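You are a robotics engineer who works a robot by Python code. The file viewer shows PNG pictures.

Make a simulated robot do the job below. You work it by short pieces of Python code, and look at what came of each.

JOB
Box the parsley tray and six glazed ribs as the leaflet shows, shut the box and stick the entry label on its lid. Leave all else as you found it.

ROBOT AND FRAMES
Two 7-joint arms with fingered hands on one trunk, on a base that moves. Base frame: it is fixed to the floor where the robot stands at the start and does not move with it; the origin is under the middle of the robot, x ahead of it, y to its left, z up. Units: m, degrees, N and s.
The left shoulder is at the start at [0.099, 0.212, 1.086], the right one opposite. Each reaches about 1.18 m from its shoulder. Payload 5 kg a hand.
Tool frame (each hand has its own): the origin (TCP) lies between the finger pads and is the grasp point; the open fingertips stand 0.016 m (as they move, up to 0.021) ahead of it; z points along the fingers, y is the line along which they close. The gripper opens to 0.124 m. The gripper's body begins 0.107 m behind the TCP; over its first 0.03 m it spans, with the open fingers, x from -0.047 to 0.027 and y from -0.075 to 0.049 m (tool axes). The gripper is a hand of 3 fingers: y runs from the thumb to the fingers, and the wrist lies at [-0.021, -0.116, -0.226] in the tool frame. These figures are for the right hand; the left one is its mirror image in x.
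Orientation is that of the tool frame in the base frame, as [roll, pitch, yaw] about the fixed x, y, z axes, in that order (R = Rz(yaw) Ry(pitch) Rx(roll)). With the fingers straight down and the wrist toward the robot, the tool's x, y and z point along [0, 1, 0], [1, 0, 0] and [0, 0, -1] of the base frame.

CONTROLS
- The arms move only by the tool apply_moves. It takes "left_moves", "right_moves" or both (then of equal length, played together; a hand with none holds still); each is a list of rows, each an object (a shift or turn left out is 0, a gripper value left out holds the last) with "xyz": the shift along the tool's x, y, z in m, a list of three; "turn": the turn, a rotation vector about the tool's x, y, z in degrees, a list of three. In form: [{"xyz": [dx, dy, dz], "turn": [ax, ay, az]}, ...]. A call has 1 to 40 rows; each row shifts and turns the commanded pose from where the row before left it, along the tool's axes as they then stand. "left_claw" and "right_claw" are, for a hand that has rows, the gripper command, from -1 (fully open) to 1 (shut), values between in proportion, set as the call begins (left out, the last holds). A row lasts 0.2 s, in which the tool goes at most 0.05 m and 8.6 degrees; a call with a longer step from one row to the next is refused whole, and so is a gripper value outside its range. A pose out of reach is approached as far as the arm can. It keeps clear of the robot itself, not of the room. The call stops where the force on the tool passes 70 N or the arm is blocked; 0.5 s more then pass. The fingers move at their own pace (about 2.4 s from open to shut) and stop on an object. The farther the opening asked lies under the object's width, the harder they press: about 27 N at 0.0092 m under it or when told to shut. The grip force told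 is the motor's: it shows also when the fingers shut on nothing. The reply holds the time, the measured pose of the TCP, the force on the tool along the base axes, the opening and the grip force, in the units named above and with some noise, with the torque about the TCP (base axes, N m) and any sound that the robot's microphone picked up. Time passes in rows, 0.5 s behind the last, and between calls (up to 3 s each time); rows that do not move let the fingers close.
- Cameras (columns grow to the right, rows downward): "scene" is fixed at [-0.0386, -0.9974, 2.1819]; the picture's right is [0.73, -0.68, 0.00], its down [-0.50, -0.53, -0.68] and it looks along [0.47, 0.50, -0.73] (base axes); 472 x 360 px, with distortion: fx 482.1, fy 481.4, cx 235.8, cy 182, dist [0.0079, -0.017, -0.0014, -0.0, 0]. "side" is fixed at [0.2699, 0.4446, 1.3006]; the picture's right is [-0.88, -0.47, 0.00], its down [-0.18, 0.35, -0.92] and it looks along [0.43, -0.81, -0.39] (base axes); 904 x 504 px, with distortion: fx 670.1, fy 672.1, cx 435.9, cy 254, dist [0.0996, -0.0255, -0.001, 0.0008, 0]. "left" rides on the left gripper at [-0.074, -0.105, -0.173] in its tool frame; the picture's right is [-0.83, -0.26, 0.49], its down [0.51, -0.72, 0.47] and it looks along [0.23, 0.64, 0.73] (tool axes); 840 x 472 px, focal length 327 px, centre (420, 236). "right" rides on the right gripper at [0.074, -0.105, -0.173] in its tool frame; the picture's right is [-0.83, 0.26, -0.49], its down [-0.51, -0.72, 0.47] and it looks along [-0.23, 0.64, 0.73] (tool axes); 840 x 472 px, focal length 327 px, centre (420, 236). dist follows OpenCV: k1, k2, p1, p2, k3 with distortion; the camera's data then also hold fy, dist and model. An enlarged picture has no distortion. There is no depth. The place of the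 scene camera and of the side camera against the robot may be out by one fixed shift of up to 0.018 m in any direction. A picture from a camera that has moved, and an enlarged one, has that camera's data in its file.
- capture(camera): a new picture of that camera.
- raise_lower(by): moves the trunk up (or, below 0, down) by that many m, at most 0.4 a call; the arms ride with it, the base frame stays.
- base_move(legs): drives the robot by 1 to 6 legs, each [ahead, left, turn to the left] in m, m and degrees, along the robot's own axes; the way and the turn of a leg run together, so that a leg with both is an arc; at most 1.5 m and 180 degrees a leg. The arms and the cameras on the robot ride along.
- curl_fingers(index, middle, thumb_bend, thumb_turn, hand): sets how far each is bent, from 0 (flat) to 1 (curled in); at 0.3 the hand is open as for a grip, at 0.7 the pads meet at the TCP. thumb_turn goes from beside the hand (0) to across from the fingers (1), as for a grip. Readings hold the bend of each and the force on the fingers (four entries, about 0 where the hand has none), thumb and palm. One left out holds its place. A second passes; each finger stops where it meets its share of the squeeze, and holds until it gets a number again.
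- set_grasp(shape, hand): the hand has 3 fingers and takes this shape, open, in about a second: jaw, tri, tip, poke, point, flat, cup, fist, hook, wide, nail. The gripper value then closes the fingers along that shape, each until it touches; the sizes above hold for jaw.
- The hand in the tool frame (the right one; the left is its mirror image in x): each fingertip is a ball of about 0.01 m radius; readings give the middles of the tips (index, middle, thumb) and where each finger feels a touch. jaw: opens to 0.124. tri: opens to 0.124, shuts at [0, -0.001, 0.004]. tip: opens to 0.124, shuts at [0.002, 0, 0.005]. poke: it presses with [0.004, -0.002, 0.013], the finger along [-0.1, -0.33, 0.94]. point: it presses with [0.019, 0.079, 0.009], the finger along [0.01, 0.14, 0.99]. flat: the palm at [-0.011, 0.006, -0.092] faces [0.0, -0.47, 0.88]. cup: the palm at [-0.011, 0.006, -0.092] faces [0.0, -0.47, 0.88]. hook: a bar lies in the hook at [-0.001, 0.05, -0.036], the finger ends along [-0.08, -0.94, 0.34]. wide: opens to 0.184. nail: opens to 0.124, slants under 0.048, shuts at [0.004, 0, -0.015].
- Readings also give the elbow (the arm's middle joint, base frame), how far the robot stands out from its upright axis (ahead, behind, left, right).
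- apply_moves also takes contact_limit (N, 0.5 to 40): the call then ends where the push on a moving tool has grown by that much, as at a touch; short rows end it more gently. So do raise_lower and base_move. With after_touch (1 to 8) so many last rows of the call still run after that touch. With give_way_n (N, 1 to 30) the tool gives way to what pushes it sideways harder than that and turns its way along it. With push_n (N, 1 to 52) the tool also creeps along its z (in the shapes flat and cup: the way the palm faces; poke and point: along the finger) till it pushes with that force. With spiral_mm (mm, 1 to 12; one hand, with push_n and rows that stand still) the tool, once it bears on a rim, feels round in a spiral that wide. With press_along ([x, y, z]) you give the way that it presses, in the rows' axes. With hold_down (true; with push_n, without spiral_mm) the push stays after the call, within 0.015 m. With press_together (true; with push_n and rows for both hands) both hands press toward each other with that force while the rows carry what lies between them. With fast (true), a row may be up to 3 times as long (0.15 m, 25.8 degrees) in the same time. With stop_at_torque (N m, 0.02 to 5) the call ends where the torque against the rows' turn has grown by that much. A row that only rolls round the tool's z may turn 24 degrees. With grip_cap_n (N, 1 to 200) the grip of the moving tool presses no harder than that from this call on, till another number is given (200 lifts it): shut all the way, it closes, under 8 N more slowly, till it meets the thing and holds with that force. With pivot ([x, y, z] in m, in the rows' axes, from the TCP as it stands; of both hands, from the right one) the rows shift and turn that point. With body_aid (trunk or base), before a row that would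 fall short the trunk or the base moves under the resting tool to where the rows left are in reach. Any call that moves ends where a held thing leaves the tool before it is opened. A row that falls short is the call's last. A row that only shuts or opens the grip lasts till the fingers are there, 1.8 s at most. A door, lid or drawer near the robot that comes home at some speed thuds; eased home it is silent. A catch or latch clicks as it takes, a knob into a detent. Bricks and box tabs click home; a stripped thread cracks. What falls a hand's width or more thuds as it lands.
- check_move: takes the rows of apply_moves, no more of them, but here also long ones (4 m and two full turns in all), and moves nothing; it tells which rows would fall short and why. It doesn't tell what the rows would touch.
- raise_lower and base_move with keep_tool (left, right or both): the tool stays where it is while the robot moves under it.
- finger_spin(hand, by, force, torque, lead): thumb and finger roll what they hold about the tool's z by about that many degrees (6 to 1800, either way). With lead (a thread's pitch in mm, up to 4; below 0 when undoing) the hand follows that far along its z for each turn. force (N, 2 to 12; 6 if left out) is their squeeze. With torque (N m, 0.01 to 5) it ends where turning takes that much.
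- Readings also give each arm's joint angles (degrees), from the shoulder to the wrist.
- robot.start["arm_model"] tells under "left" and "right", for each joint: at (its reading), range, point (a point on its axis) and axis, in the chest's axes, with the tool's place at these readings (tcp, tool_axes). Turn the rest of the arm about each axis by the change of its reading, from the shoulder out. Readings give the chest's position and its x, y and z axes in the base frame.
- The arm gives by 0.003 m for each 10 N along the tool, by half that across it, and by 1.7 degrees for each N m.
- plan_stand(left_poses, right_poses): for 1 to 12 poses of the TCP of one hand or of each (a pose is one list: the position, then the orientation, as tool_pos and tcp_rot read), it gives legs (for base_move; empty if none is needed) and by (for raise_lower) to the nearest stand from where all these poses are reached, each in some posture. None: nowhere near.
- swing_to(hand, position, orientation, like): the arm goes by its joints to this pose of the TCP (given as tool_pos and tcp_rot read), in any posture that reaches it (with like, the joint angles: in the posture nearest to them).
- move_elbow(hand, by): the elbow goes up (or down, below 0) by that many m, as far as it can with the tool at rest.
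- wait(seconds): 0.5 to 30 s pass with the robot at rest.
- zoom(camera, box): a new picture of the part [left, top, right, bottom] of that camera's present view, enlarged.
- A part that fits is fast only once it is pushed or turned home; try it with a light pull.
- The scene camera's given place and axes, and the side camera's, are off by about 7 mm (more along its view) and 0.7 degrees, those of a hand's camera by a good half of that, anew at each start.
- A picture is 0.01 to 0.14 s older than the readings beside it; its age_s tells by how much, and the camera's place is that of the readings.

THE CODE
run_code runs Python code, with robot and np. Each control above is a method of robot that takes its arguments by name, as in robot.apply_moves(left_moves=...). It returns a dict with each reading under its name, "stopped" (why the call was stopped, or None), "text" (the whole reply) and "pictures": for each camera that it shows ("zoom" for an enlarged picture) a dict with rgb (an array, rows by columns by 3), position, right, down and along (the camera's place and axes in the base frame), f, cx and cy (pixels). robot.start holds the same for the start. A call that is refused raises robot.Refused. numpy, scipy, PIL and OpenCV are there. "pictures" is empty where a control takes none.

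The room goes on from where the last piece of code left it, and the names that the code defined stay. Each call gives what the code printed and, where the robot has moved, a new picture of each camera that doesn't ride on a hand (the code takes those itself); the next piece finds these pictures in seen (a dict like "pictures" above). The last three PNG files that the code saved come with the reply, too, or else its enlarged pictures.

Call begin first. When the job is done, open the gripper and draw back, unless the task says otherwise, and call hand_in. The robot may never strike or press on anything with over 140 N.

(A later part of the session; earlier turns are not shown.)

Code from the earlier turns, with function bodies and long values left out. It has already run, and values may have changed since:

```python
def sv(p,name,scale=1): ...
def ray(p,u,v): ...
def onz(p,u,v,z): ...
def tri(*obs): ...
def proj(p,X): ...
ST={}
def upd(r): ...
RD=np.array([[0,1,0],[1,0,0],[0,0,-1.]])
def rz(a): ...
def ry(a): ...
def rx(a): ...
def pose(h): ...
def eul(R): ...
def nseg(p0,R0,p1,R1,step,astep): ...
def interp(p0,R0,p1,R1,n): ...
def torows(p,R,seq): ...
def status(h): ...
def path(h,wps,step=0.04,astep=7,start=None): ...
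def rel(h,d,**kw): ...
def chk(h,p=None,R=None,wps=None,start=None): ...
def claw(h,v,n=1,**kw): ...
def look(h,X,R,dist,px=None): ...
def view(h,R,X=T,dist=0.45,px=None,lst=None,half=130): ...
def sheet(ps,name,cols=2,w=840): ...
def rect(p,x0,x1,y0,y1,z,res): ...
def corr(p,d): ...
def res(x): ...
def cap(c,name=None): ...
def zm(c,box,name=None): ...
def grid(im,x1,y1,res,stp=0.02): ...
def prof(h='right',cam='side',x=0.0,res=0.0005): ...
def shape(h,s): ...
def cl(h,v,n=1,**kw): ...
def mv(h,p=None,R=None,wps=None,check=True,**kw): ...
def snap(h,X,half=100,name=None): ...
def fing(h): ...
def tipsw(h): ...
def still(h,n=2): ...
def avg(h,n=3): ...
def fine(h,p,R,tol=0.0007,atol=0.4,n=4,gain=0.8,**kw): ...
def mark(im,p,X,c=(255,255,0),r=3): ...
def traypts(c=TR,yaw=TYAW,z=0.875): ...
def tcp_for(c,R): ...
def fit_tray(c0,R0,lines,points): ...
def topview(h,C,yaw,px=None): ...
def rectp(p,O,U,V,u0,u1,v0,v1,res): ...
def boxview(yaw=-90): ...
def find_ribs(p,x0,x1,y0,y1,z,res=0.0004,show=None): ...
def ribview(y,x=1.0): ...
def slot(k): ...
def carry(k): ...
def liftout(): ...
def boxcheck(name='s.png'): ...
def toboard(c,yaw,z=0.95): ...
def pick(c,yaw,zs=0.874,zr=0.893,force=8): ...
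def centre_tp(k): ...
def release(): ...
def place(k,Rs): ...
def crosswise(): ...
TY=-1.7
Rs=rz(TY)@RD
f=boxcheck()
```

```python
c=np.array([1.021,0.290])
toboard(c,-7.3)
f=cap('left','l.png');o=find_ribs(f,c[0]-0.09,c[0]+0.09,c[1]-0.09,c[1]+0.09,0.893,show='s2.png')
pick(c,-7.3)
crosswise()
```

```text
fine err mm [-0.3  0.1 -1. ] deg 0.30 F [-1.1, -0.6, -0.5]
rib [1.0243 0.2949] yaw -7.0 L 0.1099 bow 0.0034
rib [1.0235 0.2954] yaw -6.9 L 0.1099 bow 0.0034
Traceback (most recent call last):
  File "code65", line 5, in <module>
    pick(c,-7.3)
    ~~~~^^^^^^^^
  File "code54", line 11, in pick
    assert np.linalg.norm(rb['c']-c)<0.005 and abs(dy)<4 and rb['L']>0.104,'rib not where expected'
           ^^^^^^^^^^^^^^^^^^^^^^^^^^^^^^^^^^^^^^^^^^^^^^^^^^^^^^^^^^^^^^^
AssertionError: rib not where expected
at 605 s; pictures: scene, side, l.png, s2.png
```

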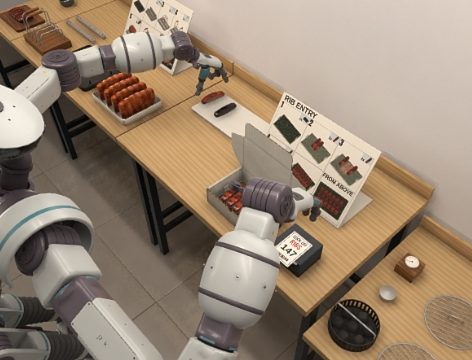

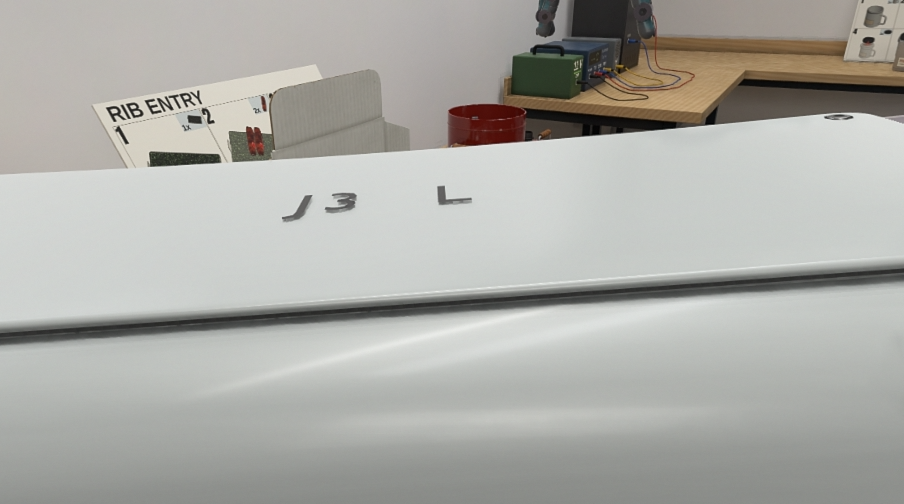

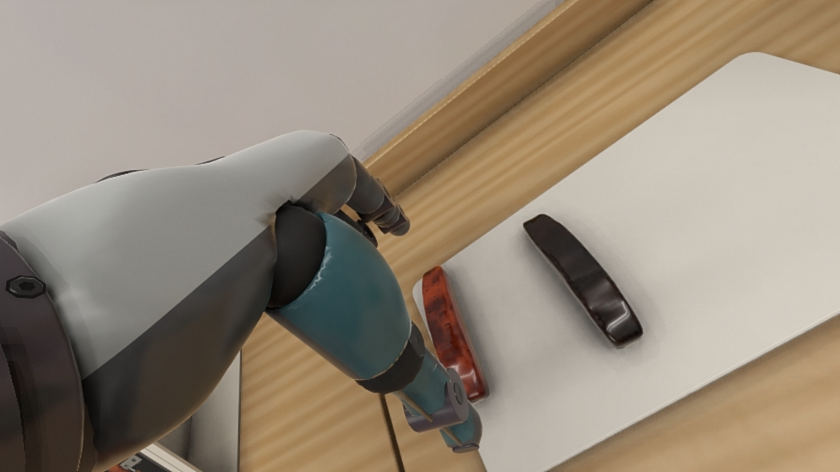

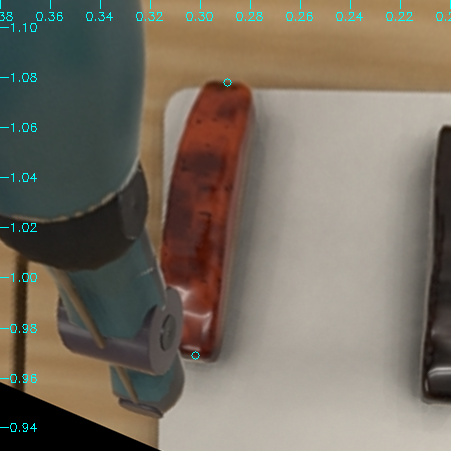

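```python
c=np.array([1.0235,0.295]);R=rz(-7)@RD
fine('left',[*c,0.95],R,tol=0.001,n=3)
pick(c,-7.0)
crosswise()
```

```text
fine err mm [0.1 0.5 1.6] deg 0.30 F [0.4, 1.0, 0.0]
rib [1.023  0.2945] yaw -8.0 L 0.1094 bow 0.0028
fine err mm [0.928  0.5851 1.3   ] deg 0.17 F [0.4, 0.1, 0.3]
fine err mm [-0.772  -0.1149  2.6   ] deg 0.46 F [-0.8, -0.5, -0.3]
tip 0.1127 [[-0.0003, 0.0625, 0.0059], [0.0118, -0.0047, -0.0688], [-0.0002, -0.0654, 0.0044]] [0.34, 1.0, 0.33, 0.98] [6.8, 0.0, 0.0, 0.1, 6.2, 0.0]
[[-0.0007, 0.0546, 0.0007], None, [-0.0014, -0.0564, 0.0035]]
fine err mm [-0.5 -1.4 -0.6] deg 0.24 F [-0.3, -0.5, 0.1]
left pos [0.94, 0.0821, 0.891] rot [179.7, -0.1, 3.1] F [-0.9, 0.0, 0.9] T [-0.07, 0.03, -0.02] w 0.1122 g 7.9 ff [7.6, 0.0, 0.1, 0.0, 7.2, 0.0] stop: stopped in row 7 (left hand): the force on the tool changed by as much as was asked; the commanded pose now lies on the row's line, as far along as the tool got
tip 0.1219 [[0.0006, 0.069, 0.0043], [0.0124, -0.0051, -0.0573], [0.0003, -0.0721, 0.0021]] [0.31, 0.93, 0.3, 0.97] [0.1, 0.1, 0.0, 0.0, 0.1, 0.0]
None
fine err mm [0.8 0.9 1.1] deg 0.28 F [-0.3, 0.3, 0.1]
rib [0.9436 0.0809] yaw 92.9 L 0.1082 bow -0.0005
at 643 s; pictures: scene, side, l.png, s2.png
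```

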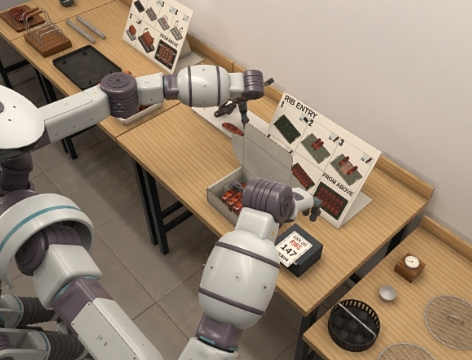

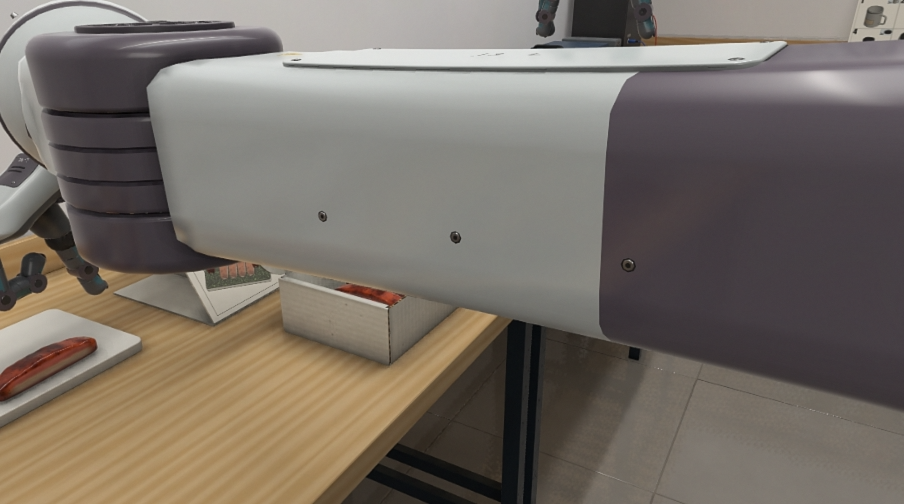

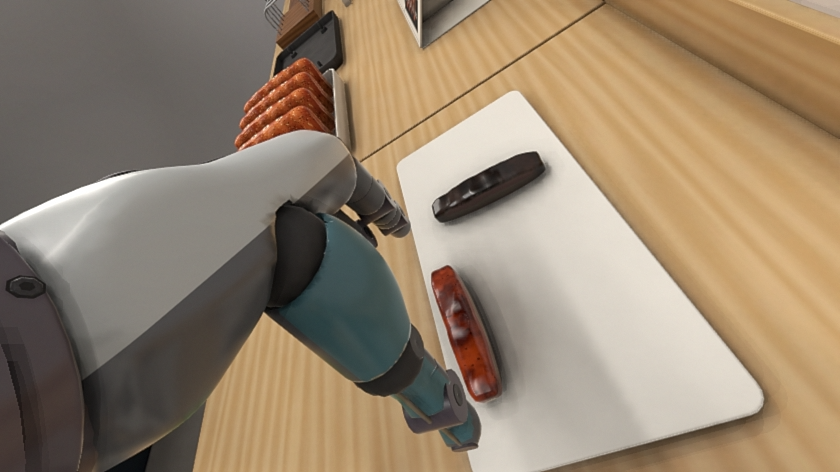

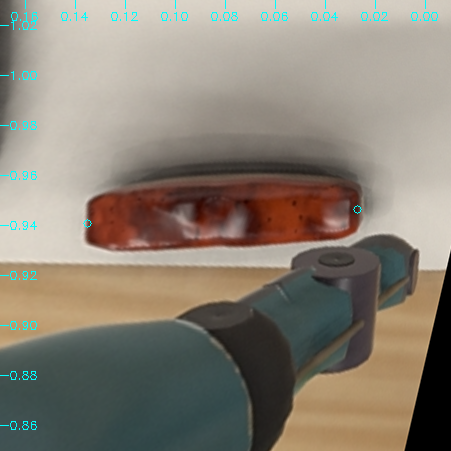

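```python
mv('right',[0.55,-0.62,1.2],RD,quiet=True)
pick(np.array([0.9436,0.0809]),93.0)
tp,Rs=carry(-2.5)
place(-2.5,Rs)
f=boxview()
sv(np.vstack([grid(rect(f,0.61,0.81,-0.38,-0.10,z,0.00025)[0],0.81,-0.10,0.00025) for z in (0.878,0.896,0.9385)]),'s.png')
```

```text
rib [0.9435 0.081 ] yaw 92.8 L 0.1081 bow -0.0005
fine err mm [1.7196 0.8996 0.8   ] deg 0.13 F [-0.1, -0.2, 0.0]
fine err mm [-0.3804  0.6996 -0.4   ] deg 0.13 F [-0.2, 0.9, -0.5]
tip 0.1119 [[-0.0003, 0.0623, 0.0049], [0.0125, -0.0052, -0.0677], [0.0004, -0.0668, 0.0047]] [0.35, 0.99, 0.32, 0.98] [7.1, 0.0, 0.0, 0.1, 7.1, 0.0]
[[-0.0007, 0.055, 0.0049], None, [-0.0011, -0.0565, -0.0002]]
left pos [0.7033, -0.3189, 0.971] rot [-179.8, 0.2, 88.2] F [-0.3, 0.0, -1.0] T [0.02, 0.0, -0.03] w 0.1114 g 7.8 ff [7.0, 0.0, 0.0, 0.1, 6.8, 0.1] stop: None
fine err mm [-1.0875 -2.3338  0.3   ] deg 0.22 F [-0.6, -0.7, 0.3]
fine err mm [-0.3875  1.1662  0.7   ] deg 0.37 F [0.7, -0.3, -0.7]
fine err mm [-0.6375  0.5162 -0.4   ] deg 0.25 F [-1.0, -0.1, 0.2]
fine err mm [ 0.4625 -1.1838  0.6   ] deg 0.24 F [0.3, 0.2, -0.5]
left pos [0.7093, -0.3193, 0.8942] rot [-179.9, -0.2, 88.3] F [0.3, -0.5, -0.7] T [0.02, -0.04, 0.01] w 0.1123 g 7.4 ff [7.0, 0.1, 0.1, 0.0, 6.7, 0.1] stop: stopped in row 7 (left hand): the force on the tool changed by as much as was asked; the commanded pose now lies on the row's line, as far along as the tool got
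tip 0.1123 [[0.0001, 0.0613, 0.0065], [0.0128, -0.003, -0.0721], [0.0005, -0.0663, 0.0039]] [0.35, 1.0, 0.32, 0.98] [7.0, 0.1, 0.1, 0.0, 6.7, 0.1]
tip 0.1132 [[-0.0004, 0.0632, 0.005], [0.0122, -0.0038, -0.065], [-0.0001, -0.0664, 0.0039]] [0.34, 0.97, 0.33, 0.98] [2.4, 0.1, 0.1, 0.1, 2.3, 0.0]
-0.8 [[0.0003, 0.0546, 0.0054], None, [-0.0007, -0.0568, 0.0019]]
tip 0.1082 [[-0.0011, 0.0569, 0.0055], [0.0126, -0.0039, -0.0658], [-0.0007, -0.0724, 0.0021]] [0.38, 0.98, 0.34, 0.97] [3.9, 0.0, 0.0, 0.0, 3.5, 0.0]
-0.83 [[-0.0015, 0.0501, 0.0057], None, [-0.001, -0.0622, 0.0004]]
tip 0.1095 [[0.0002, 0.0568, 0.0059], [0.0126, -0.0039, -0.0658], [0.0007, -0.0688, 0.0029]] [0.38, 0.98, 0.33, 0.98] [9.6, 0.0, 0.1, 0.0, 9.5, 0.0]
-0.86 [[-0.0009, 0.0509, 0.006], None, [0.0008, -0.0605, 0.0011]]
tip 0.1087 [[-0.0009, 0.057, 0.0061], [0.0126, -0.0039, -0.0658], [0.0003, -0.0697, 0.0031]] [0.38, 0.98, 0.34, 0.98] [8.4, 0.0, 0.0, 0.0, 7.7, 0.0]
-0.89 [[-0.0005, 0.0498, 0.0061], None, [-0.0012, -0.0613, 0.001]]
Traceback (most recent call last):
  File "code67", line 5, in <module>
    place(-2.5,Rs)
    ~~~~~^^^^^^^^^
  File "code58", line 22, in place
    release();liftout()
    ~~~~~~~^^
  File "code58", line 10, in release
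    raise RuntimeError('not released')
RuntimeError: not released
at 689 s; pictures: scene, side, l.png, s2.png
```

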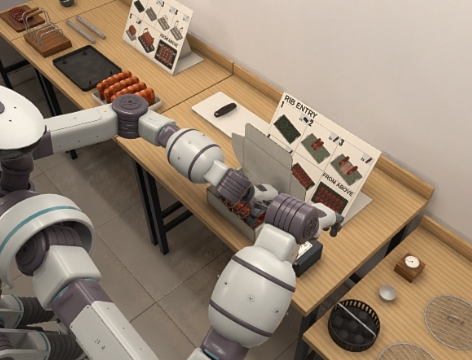

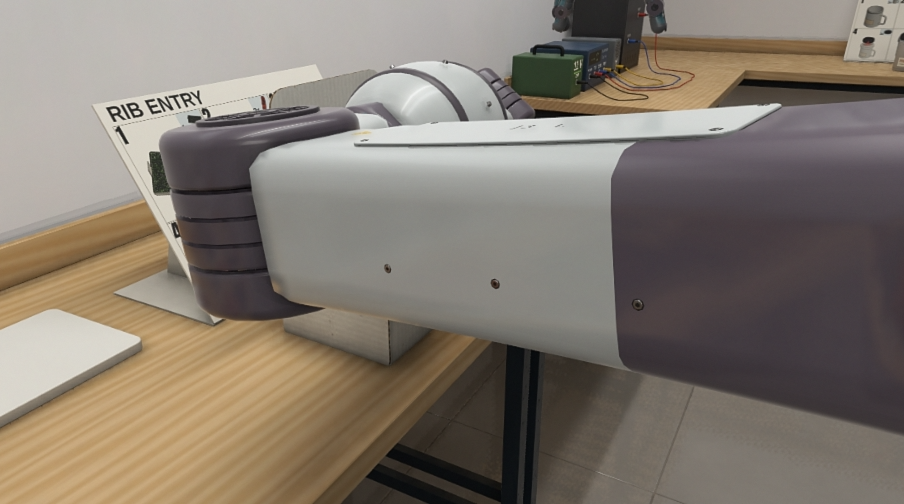

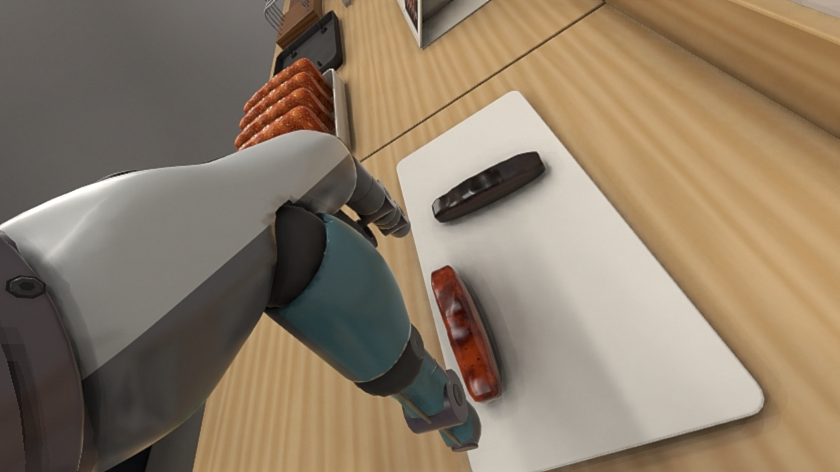

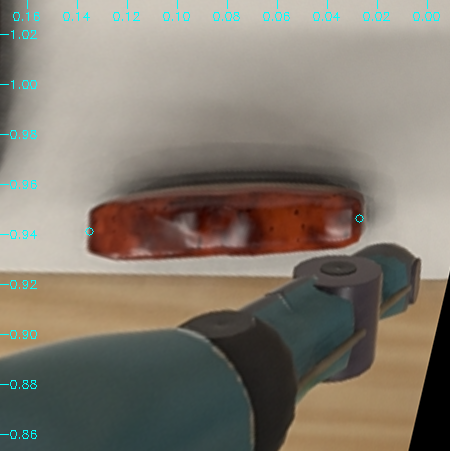

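```python
r=still('left',3);status('left');fing('left');print(r.get('left_touch'),ST['left_mean force'])
f=cap('left','l.png')
sv(np.vstack([grid(rect(f,0.60,0.80,-0.40,-0.20,z,0.0003)[0],0.80,-0.20,0.0003) for z in (0.878,0.9385)]),'s.png')
```

```text
left pos [0.7093, -0.3194, 0.894] rot [-179.9, -0.2, 88.3] F [-0.4, -0.4, 1.2] T [-0.01, -0.05, -0.03] w 0.1047 g 0.1 ff [8.8, 0.1, 0.1, 0.0, 7.9, 0.1] stop: None
tip 0.1047 [[-0.0016, 0.056, 0.0061], [0.0126, -0.0039, -0.0658], [0.0006, -0.0696, 0.0019]] [0.39, 0.98, 0.36, 0.98] [8.8, 0.1, 0.1, 0.0, 7.9, 0.1]
[[-0.0016, 0.0515, 0.0076], None, [-0.0009, -0.0636, 0.0015]] [-0.4, 0.16, -0.12]
at 693 s; pictures: scene, side, l.png, s.png
```

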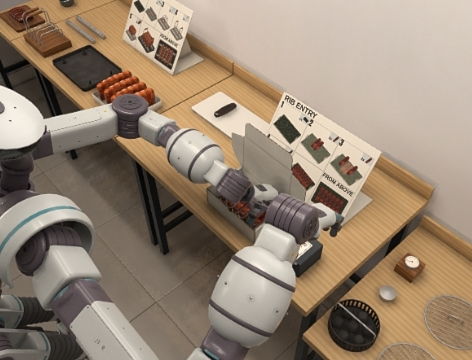

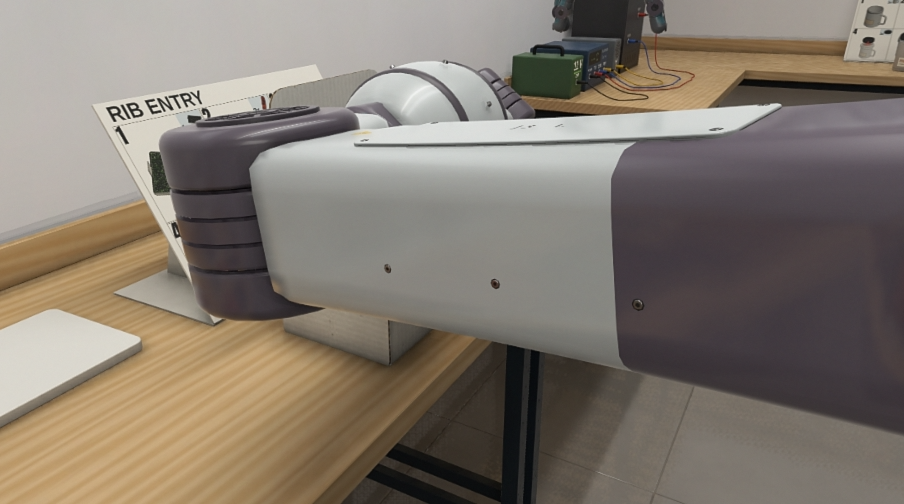

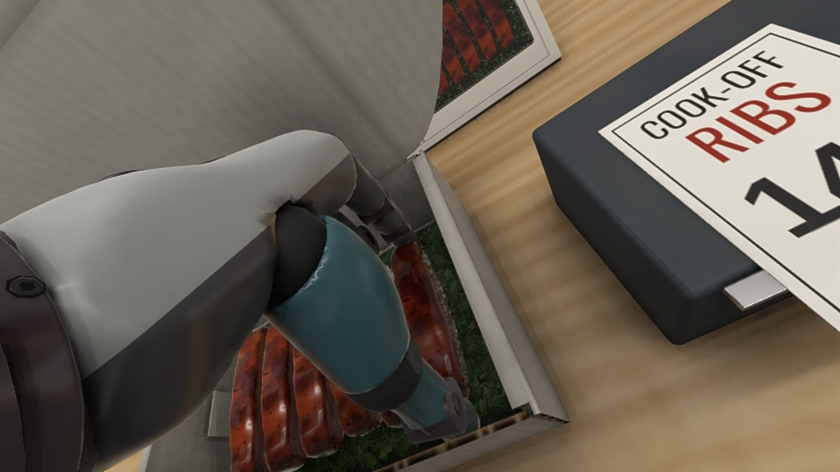

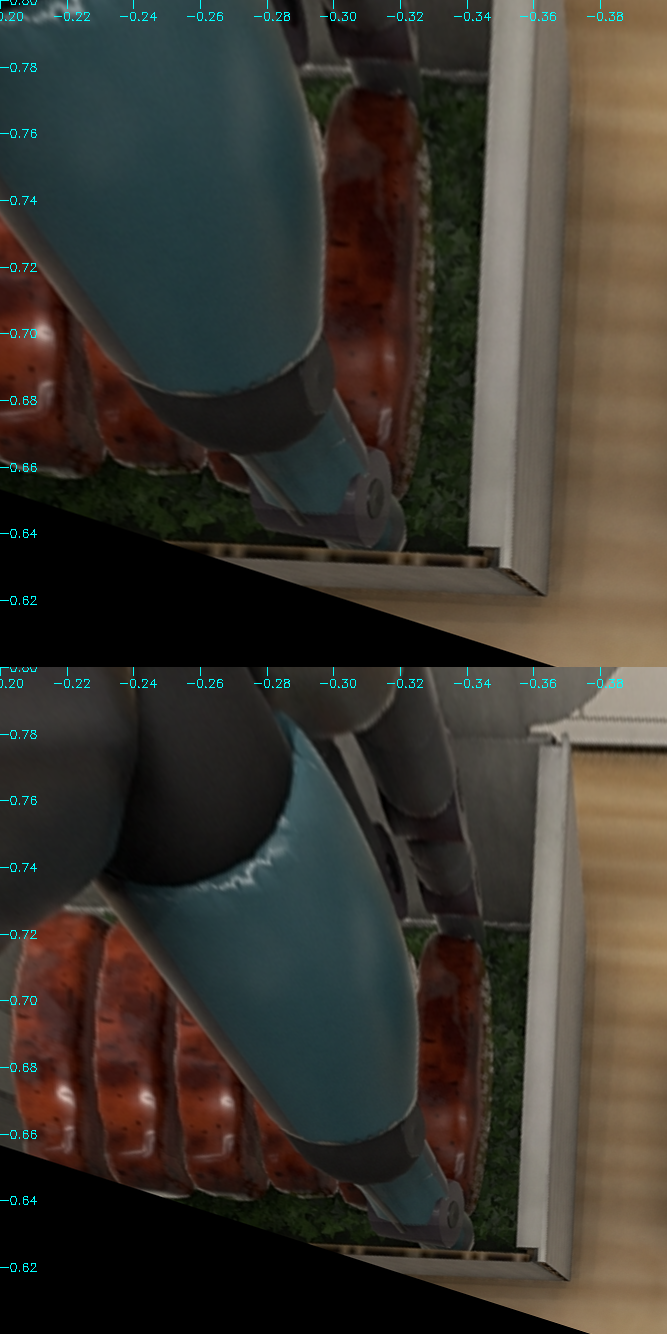

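```python
rel('left',[0.0015,0,0],step=0.001)
r=upd(robot.curl_fingers(hand='left',index=0.355));fing('left');print(r.get('left_touch'))
r=still('left',3);fing('left');print(r.get('left_touch'));status('left')
```

```text
left pos [0.7105, -0.3202, 0.895] rot [-179.9, -0.2, 88.3] F [-0.3, -0.4, -0.1] T [0.0, -0.04, -0.03] w 0.1031 g 0.0 ff [9.2, 0.0, 0.1, 0.0, 8.4, 0.0] stop: None
fingers 0.1169 [[-0.0002, 0.0621, 0.0061], [0.0126, -0.0039, -0.0658], [-0.0028, -0.0694, 0.0014]] [0.35, 0.98, 0.38, 0.98] [0.3, 0.0, 0.0, 0.0, 0.2, 0.0]
[[0.001, 0.0618, 0.0154], None, None]
fingers 0.1183 [[-0.0005, 0.0636, 0.006], [0.0126, -0.0039, -0.0658], [-0.0028, -0.0694, 0.0014]] [0.34, 0.98, 0.38, 0.98] [1.4, 0.0, 0.0, 0.0, 0.2, 0.0]
[[-0.0036, 0.0724, 0.0054], None, None]
left pos [0.7097, -0.3175, 0.895] rot [-179.8, -0.2, 88.3] F [-0.9, 0.6, 1.2] T [-0.01, -0.03, 0.01] w 0.1183 g 0.6 ff [1.4, 0.0, 0.0, 0.0, 0.2, 0.0] stop: None
at 699 s; pictures: scene, side
```

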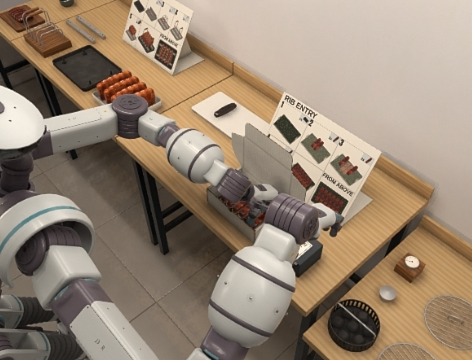

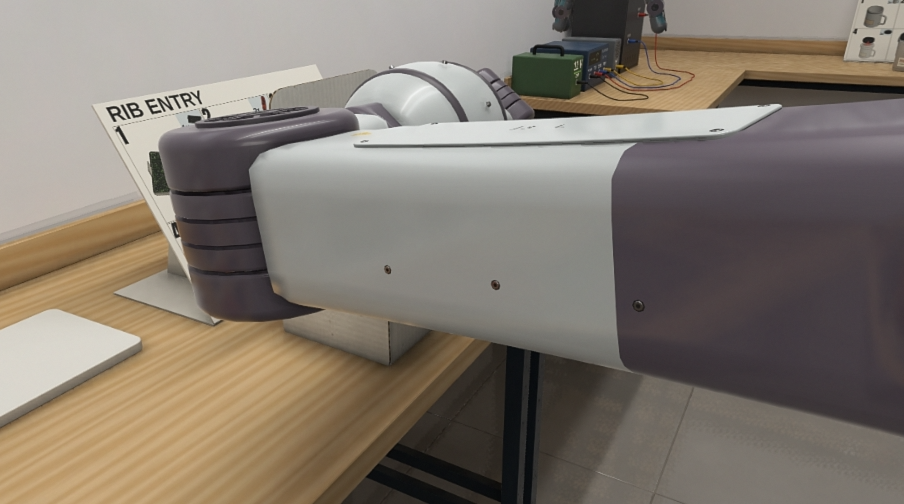

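```python
p,R=pose('left')
mv('left',p+[-0.001,0,0.008],R,step=0.002,contact_limit=2.5);print(ST['left_finger forces'])
liftout()
f=boxview()
sv(np.vstack([grid(rect(f,0.61,0.81,-0.38,-0.10,z,0.00025)[0],0.81,-0.10,0.00025) for z in (0.878,0.9385)]),'s.png')
sv(grid(rect(f,0.61,0.81,-0.38,-0.10,0.896,0.00025)[0],0.81,-0.10,0.00025),'s2.png')
```

```text
left pos [0.7103, -0.3187, 0.9008] rot [-179.8, -0.2, 88.3] F [-1.9, 0.2, -0.9] T [-0.01, 0.03, 0.05] w 0.1193 g 1.4 ff [1.8, 0.0, 0.1, 0.0, 0.0, 0.0] stop: None
[1.8, 0.0, 0.1, 0.0, 0.0, 0.0]
left pos [0.7101, -0.3195, 0.9233] rot [-179.8, -0.2, 88.3] F [1.2, -0.1, 0.0] T [0.01, -0.01, -0.02] w 0.1204 g 0.1 ff [0.1, 0.0, 0.1, 0.0, 0.1, 0.0] stop: None
left pos [0.8167, -0.267, 1.2412] rot [-155.6, -13.5, -2.9] F [0.3, 0.9, -0.4] T [0.01, -0.02, 0.0] w 0.1183 g 0.0 ff [0.0, 0.0, 0.0, 0.1, 0.0, 0.0] stop: None
at 714 s; pictures: scene, side, s.png, s2.png
```

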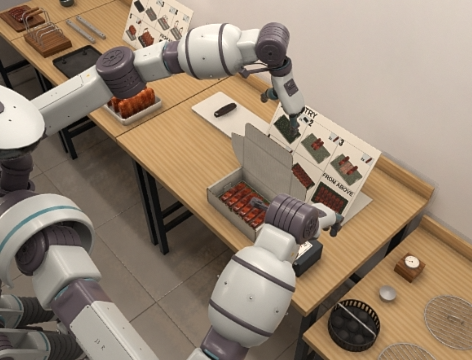

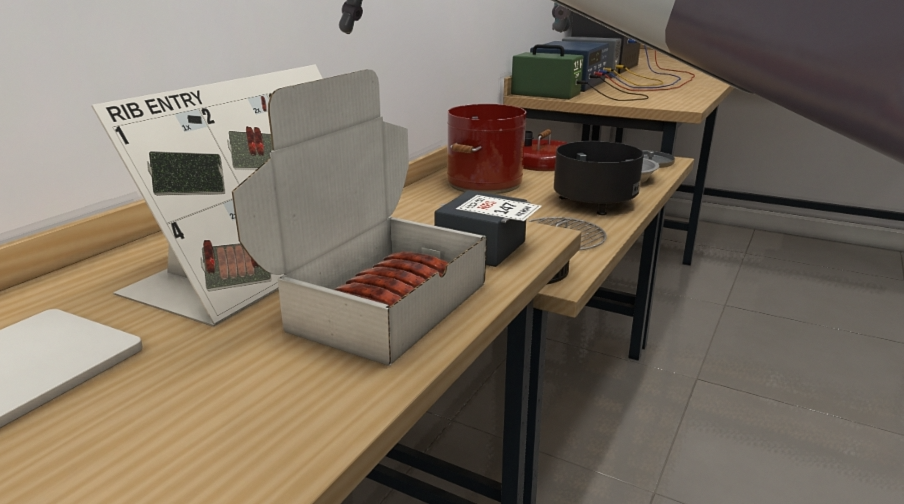

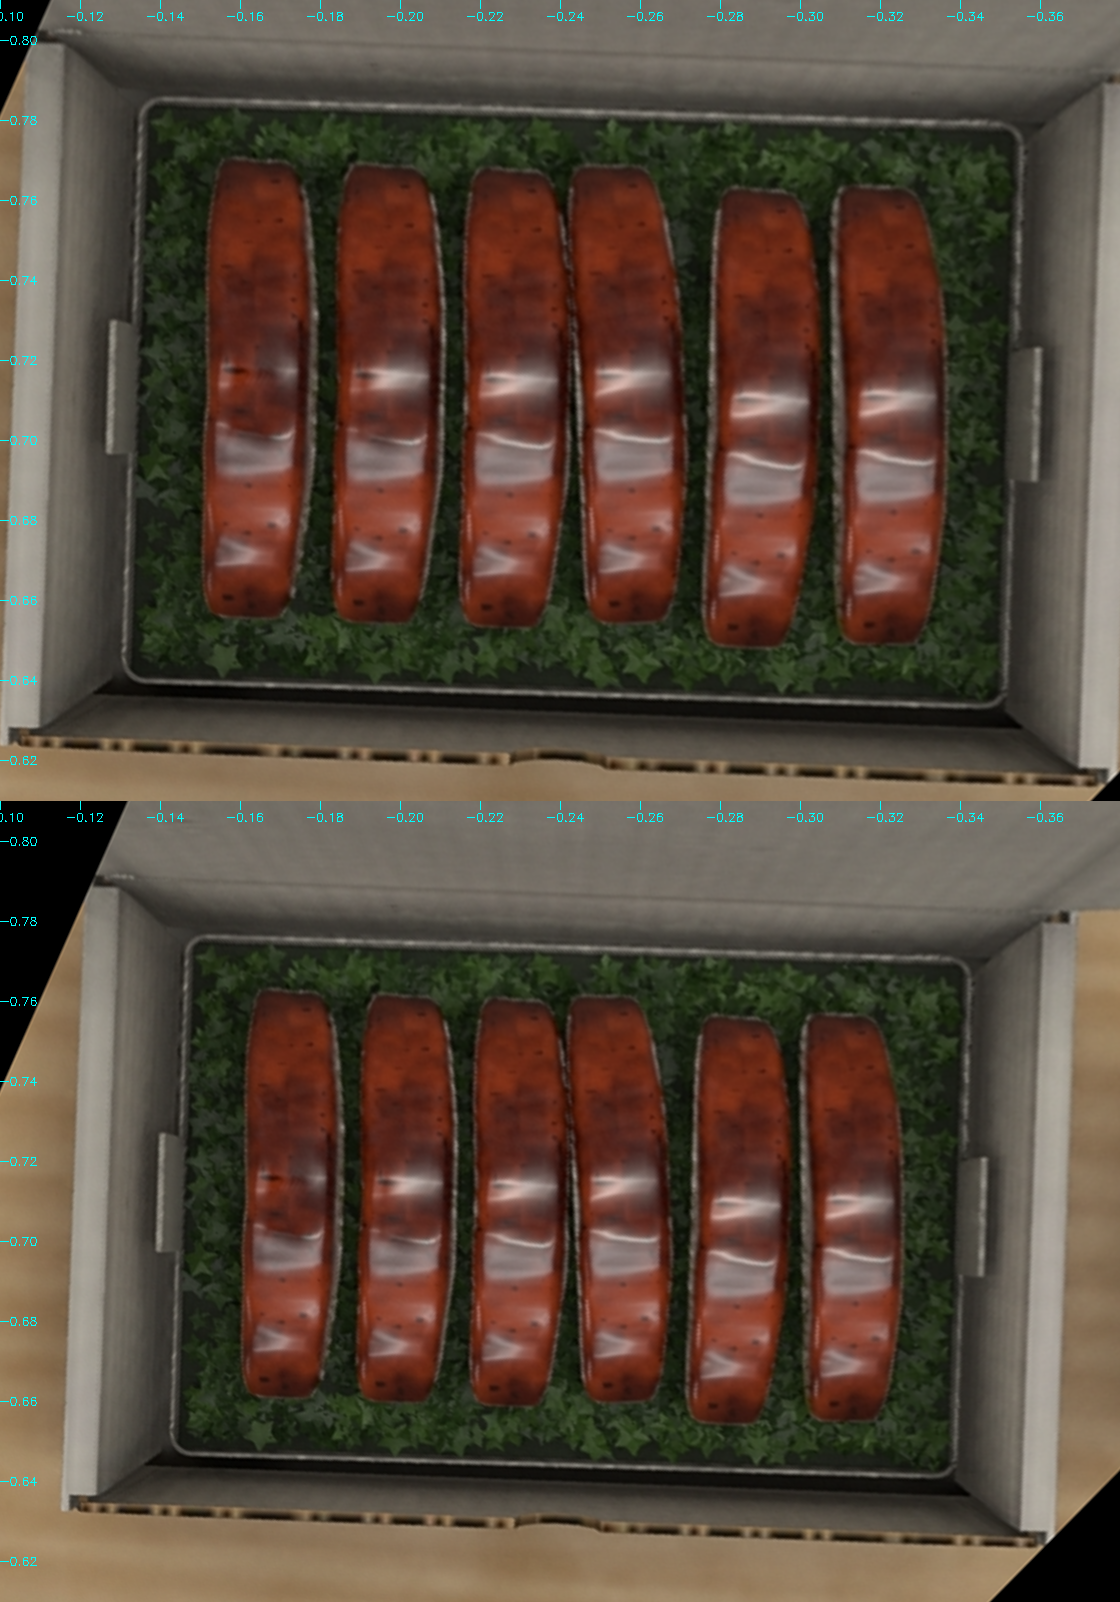

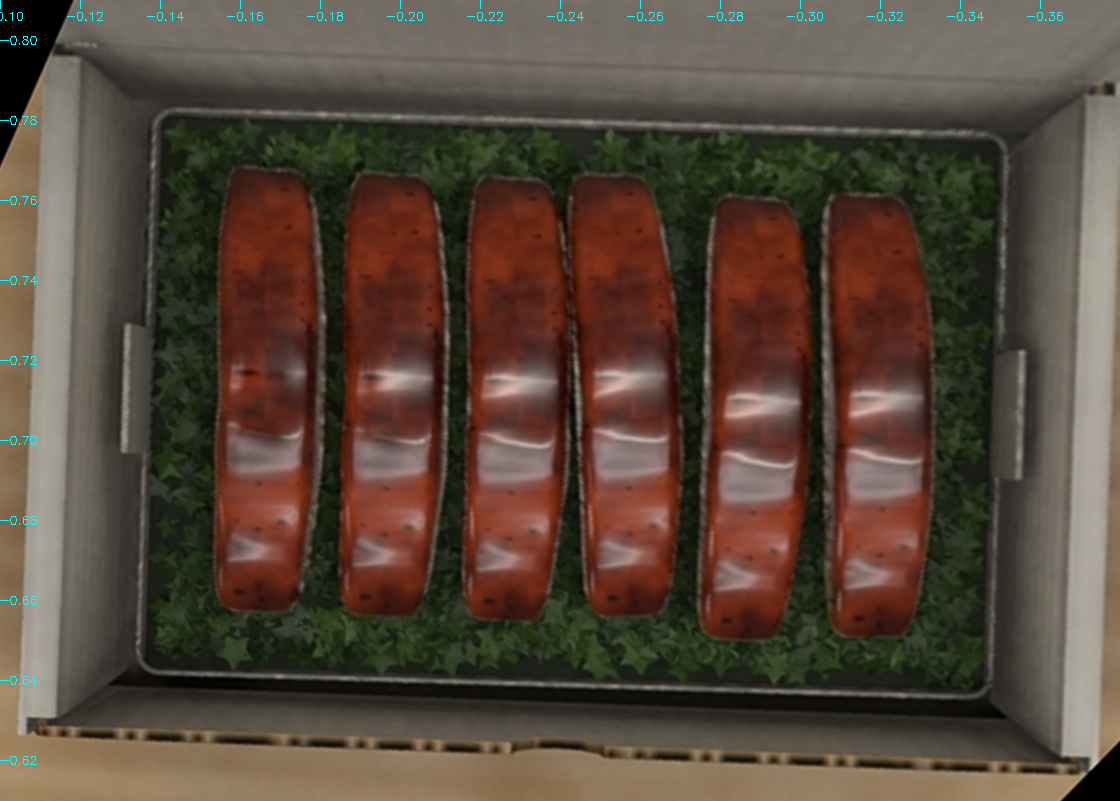

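```python
shape('left','tip')
Rq=rz(2.0)@RD
mv('left',wps=[([0.70,-0.25,1.24],rz(-60)@RD),([0.68,-0.2546,1.10],Rq),([0.69,-0.2546,0.97],Rq)],claw=-0.80)
fine('left',[0.705,-0.2546,0.95],Rq);fing('left')
f=cap('left','l.png')
sv(grid(rect(f,0.61,0.81,-0.38,-0.18,0.896,0.00025)[0],0.81,-0.18,0.00025),'s2.png')
```

```text
left pos [0.69, -0.2519, 0.9693] rot [-179.9, 0.0, 92.1] F [0.6, -0.1, 0.1] T [0.0, 0.0, -0.01] w 0.1102 g 0.1 ff [0.1, 0.1, 0.0, 0.0, 0.1, 0.0] stop: None
fine err mm [-0.2  1.5  0.2] deg 0.30 F [0.7, 0.5, 0.8]
tip 0.1102 [[-0.0002, 0.0662, 0.0047], [0.0113, -0.0035, -0.0566], [-0.0002, -0.0662, 0.003]] [0.33, 0.93, 0.35, 0.98] [0.0, 0.1, 0.1, 0.1, 0.0, 0.0]
at 724 s; pictures: scene, side, l.png, s2.png
```

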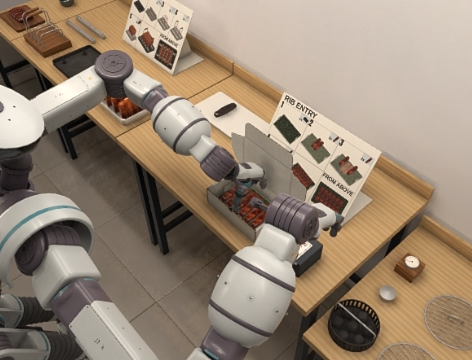

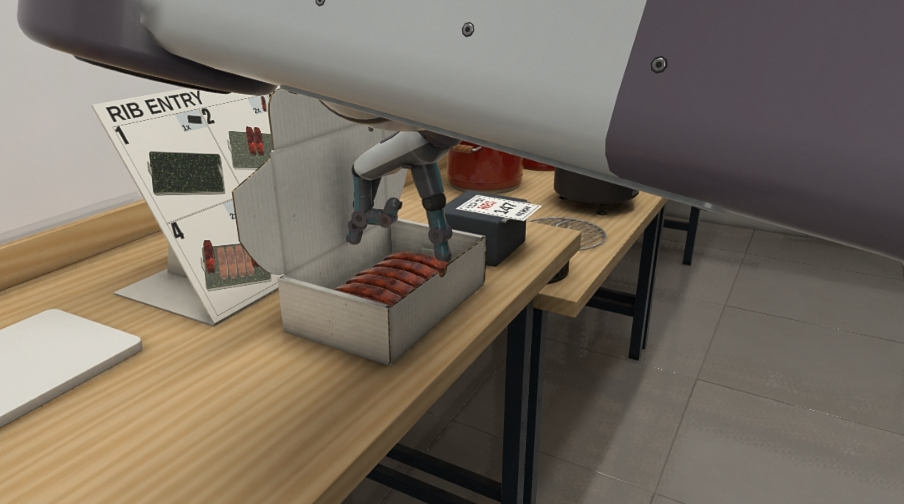

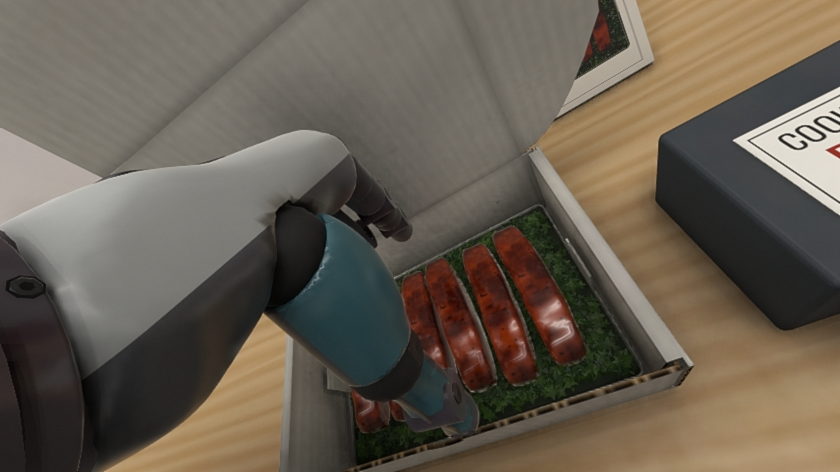

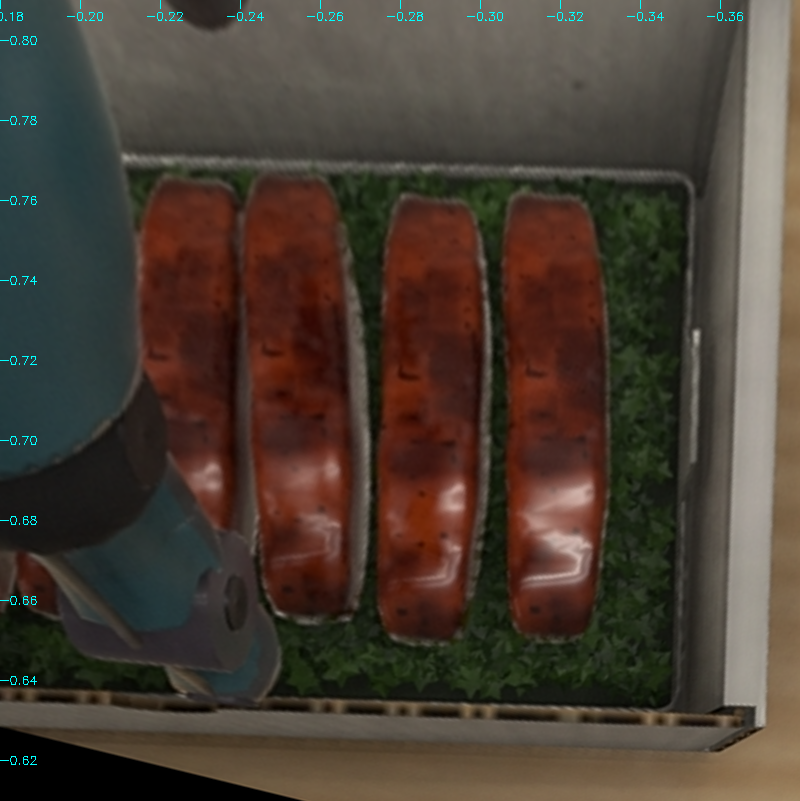

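```python
mv('left',[0.695,-0.2546,0.965],Rq,quiet=True)
cl('left',-0.70,3);cl('left',-0.775,4);fing('left')
t=np.array(ST['left_fingertips']);tx=0.7748-t[0,1];print(tx,tx+t[2,1])
mv('left',[tx-0.001,-0.2546,0.955],Rq,step=0.005,quiet=True);fine('left',[tx-0.0005,-0.2546,0.953],Rq,gain=0.6)
r=mv('left',[tx,-0.2546,0.915],Rq,step=0.004,contact_limit=2);print(r.get('left_touch'))
fine('left',[tx,-0.2546,0.913],Rq,gain=0.6)
r=mv('left',[tx,-0.2546,0.895],Rq,step=0.002,contact_limit=2);print(r.get('left_touch'));fing('left')
f=cap('left','l.png')
```

```text
tip 0.1105 [[0.0002, 0.0647, 0.0044], [0.0133, -0.0039, -0.0567], [0.001, -0.066, 0.0036]] [0.33, 0.93, 0.35, 0.98] [0.0, 0.0, 0.0, 0.0, 0.0, 0.0]
0.7101000000000001 0.6441000000000001
fine err mm [ 1.3  1.  -0.5] deg 0.30 F [0.1, -0.1, -0.2]
left pos [0.7103, -0.2542, 0.9136] rot [-179.5, 0.0, 91.9] F [0.8, 0.3, 0.6] T [-0.01, 0.0, 0.02] w 0.1105 g 0.0 ff [0.1, 0.0, 0.0, 0.0, 0.1, 0.0] stop: None
None
fine err mm [0.2 0.7 0.2] deg 0.32 F [-0.3, -0.1, 0.7]
left pos [0.7102, -0.2562, 0.8946] rot [179.9, 0.0, 91.9] F [0.0, -0.1, 0.6] T [0.03, -0.05, 0.01] w 0.1105 g 0.1 ff [0.7, 0.1, 0.1, 0.0, 0.1, 0.0] stop: None
[[-0.0003, 0.0548, 0.003], None, None]
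tip 0.1105 [[0.0002, 0.0647, 0.0044], [0.0133, -0.0039, -0.0567], [0.001, -0.066, 0.0036]] [0.33, 0.93, 0.35, 0.98] [0.7, 0.1, 0.1, 0.0, 0.1, 0.0]
at 741 s; pictures: scene, side, l.png
```

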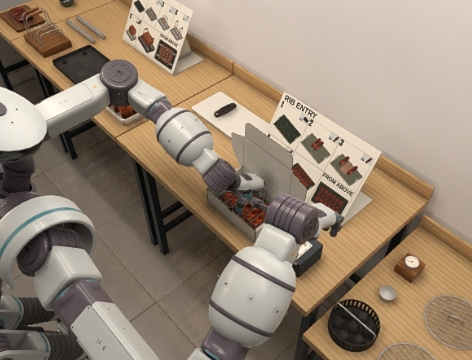

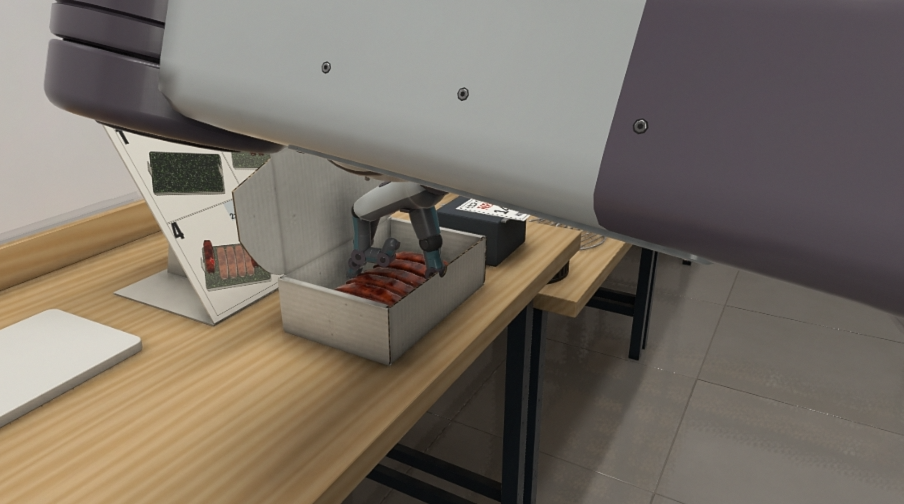

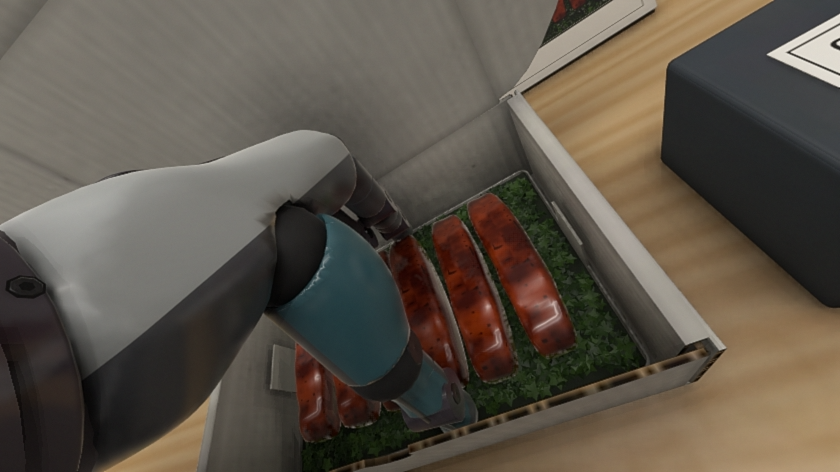

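```python
r=cl('left',1,4,grip_cap_n=5);fing('left');print(r.get('left_touch'))
p,R=pose('left')
R2=rz(-3.8)@R;tg=p+[0,-0.0032,0.0015]
mv('left',p+[0,0,0.002],R,step=0.002,quiet=True)
mv('left',tg,R2,step=0.0015,astep=1.5,quiet=True);fine('left',tg,R2,gain=0.6,n=3)
mv('left',tg+[0,0,-0.005],R2,step=0.001,contact_limit=2)
fing('left');b=ST['left_bend']
r=upd(robot.curl_fingers(hand='left',index=b[0]-0.025));r=still('left',3);fing('left');print(r.get('left_touch'))
```

```text
tip 0.1042 [[-0.0003, 0.0626, 0.0053], [0.0128, -0.0053, -0.0659], [-0.0009, -0.0649, 0.0026]] [0.35, 0.98, 0.36, 0.98] [5.9, 0.1, 0.0, 0.0, 5.8, 0.0]
[[-0.0002, 0.0551, 0.0061], None, [-0.0016, -0.056, 0.0028]]
fine err mm [ 0.7 -0.3 -0.1] deg 0.22 F [-0.6, 0.2, -0.1]
left pos [0.7105, -0.2591, 0.8955] rot [-180.0, 0.4, 88.0] F [0.6, -0.2, 0.3] T [0.0, 0.06, 0.01] w 0.1062 g 5.1 ff [5.9, 0.0, 0.0, 0.1, 5.8, 0.1] stop: stopped in row 3 (left hand): the force on the tool changed by as much as was asked; the commanded pose now lies on the row's line, as far along as the tool got
tip 0.1062 [[-0.0003, 0.0626, 0.0053], [0.0127, -0.0038, -0.0685], [-0.0013, -0.0647, 0.0047]] [0.35, 1.0, 0.35, 0.98] [5.9, 0.0, 0.0, 0.1, 5.8, 0.1]
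fingers 0.1144 [[0.0002, 0.0629, 0.0035], [0.0127, -0.0038, -0.0685], [-0.0017, -0.066, 0.0022]] [0.35, 1.0, 0.36, 0.98] [1.3, 0.0, 0.0, 0.1, 1.4, 0.0]
[[0.0002, 0.0553, 0.006], None, [-0.0019, -0.0569, 0.005]]
at 750 s; pictures: scene, side
```

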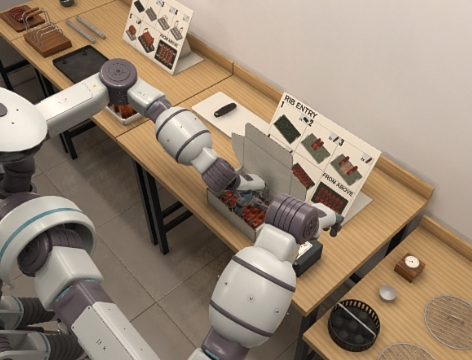

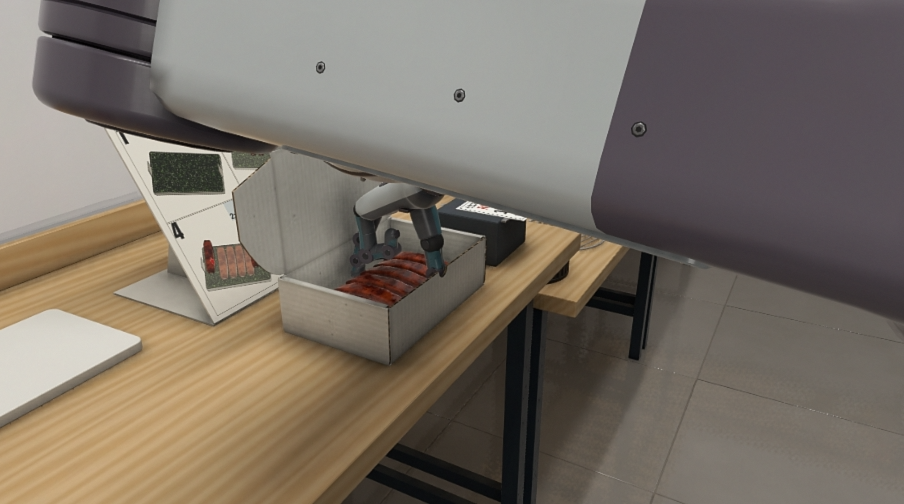

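```python
r=upd(robot.curl_fingers(hand='left',index=0.31));r=still('left',3);fing('left');t=r.get('left_touch');print(t)
if not(t and t[0] is not None and t[2] is not None and t[0][1]<0.06):
    p,R=pose('left')
    mv('left',p+[-0.0007,0,0.008],R,step=0.002,contact_limit=2.5);print(ST['left_finger forces'])
    liftout()
    f=boxview()
    sv(np.vstack([grid(rect(f,0.61,0.81,-0.38,-0.10,z,0.00025)[0],0.81,-0.10,0.00025) for z in (0.878,0.9385)]),'s.png')
```

```text
fingers 0.1148 [[0.0002, 0.0629, 0.0035], [0.0127, -0.0038, -0.0685], [-0.0005, -0.0672, 0.0028]] [0.35, 1.0, 0.36, 0.97] [0.9, 0.0, 0.0, 0.0, 0.9, 0.1]
[[-0.0003, 0.0551, 0.005], None, [-0.0023, -0.0576, 0.0023]]
at 754 s; pictures: scene, side
```

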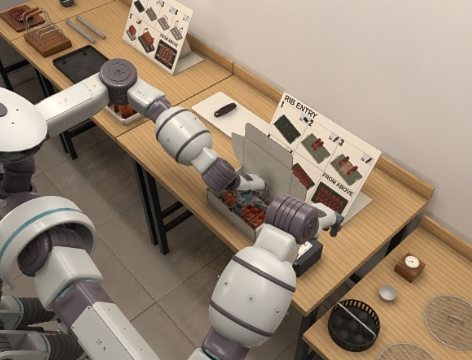

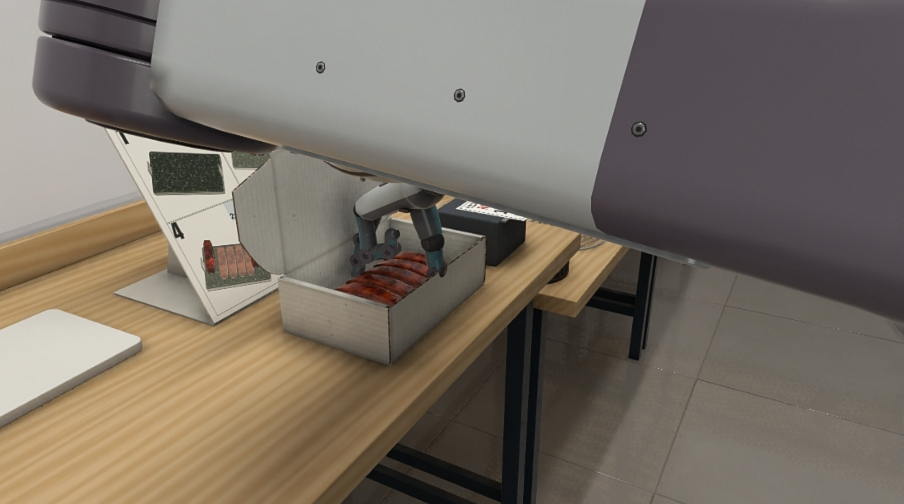

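```python
r=upd(robot.curl_fingers(hand='left',thumb_bend=0.34));fing('left');print(r.get('left_touch'))
r=still('left',3);fing('left');t=r.get('left_touch');print(t);status('left')
```

```text
fingers 0.1158 [[0.0014, 0.062, 0.0052], [0.0127, -0.0038, -0.0685], [-0.0005, -0.069, 0.003]] [0.35, 1.0, 0.34, 0.98] [0.4, 0.0, 0.0, 0.0, 0.9, 0.0]
[[-0.0007, 0.0529, 0.0063], None, [-0.004, -0.0781, 0.0015]]
fingers 0.1188 [[0.0, 0.0654, 0.0051], [0.0127, -0.0038, -0.0685], [-0.0008, -0.0689, 0.0035]] [0.34, 1.0, 0.35, 0.97] [0.0, 0.1, 0.1, 0.1, 0.7, 0.0]
[None, None, [-0.0052, -0.0748, 0.0015]]
left pos [0.7105, -0.2592, 0.8952] rot [179.9, 0.2, 88.0] F [-0.1, 0.3, 0.4] T [0.03, 0.02, 0.01] w 0.1188 g 0.4 ff [0.0, 0.1, 0.1, 0.1, 0.7, 0.0] stop: None
at 759 s; pictures: scene, side
```

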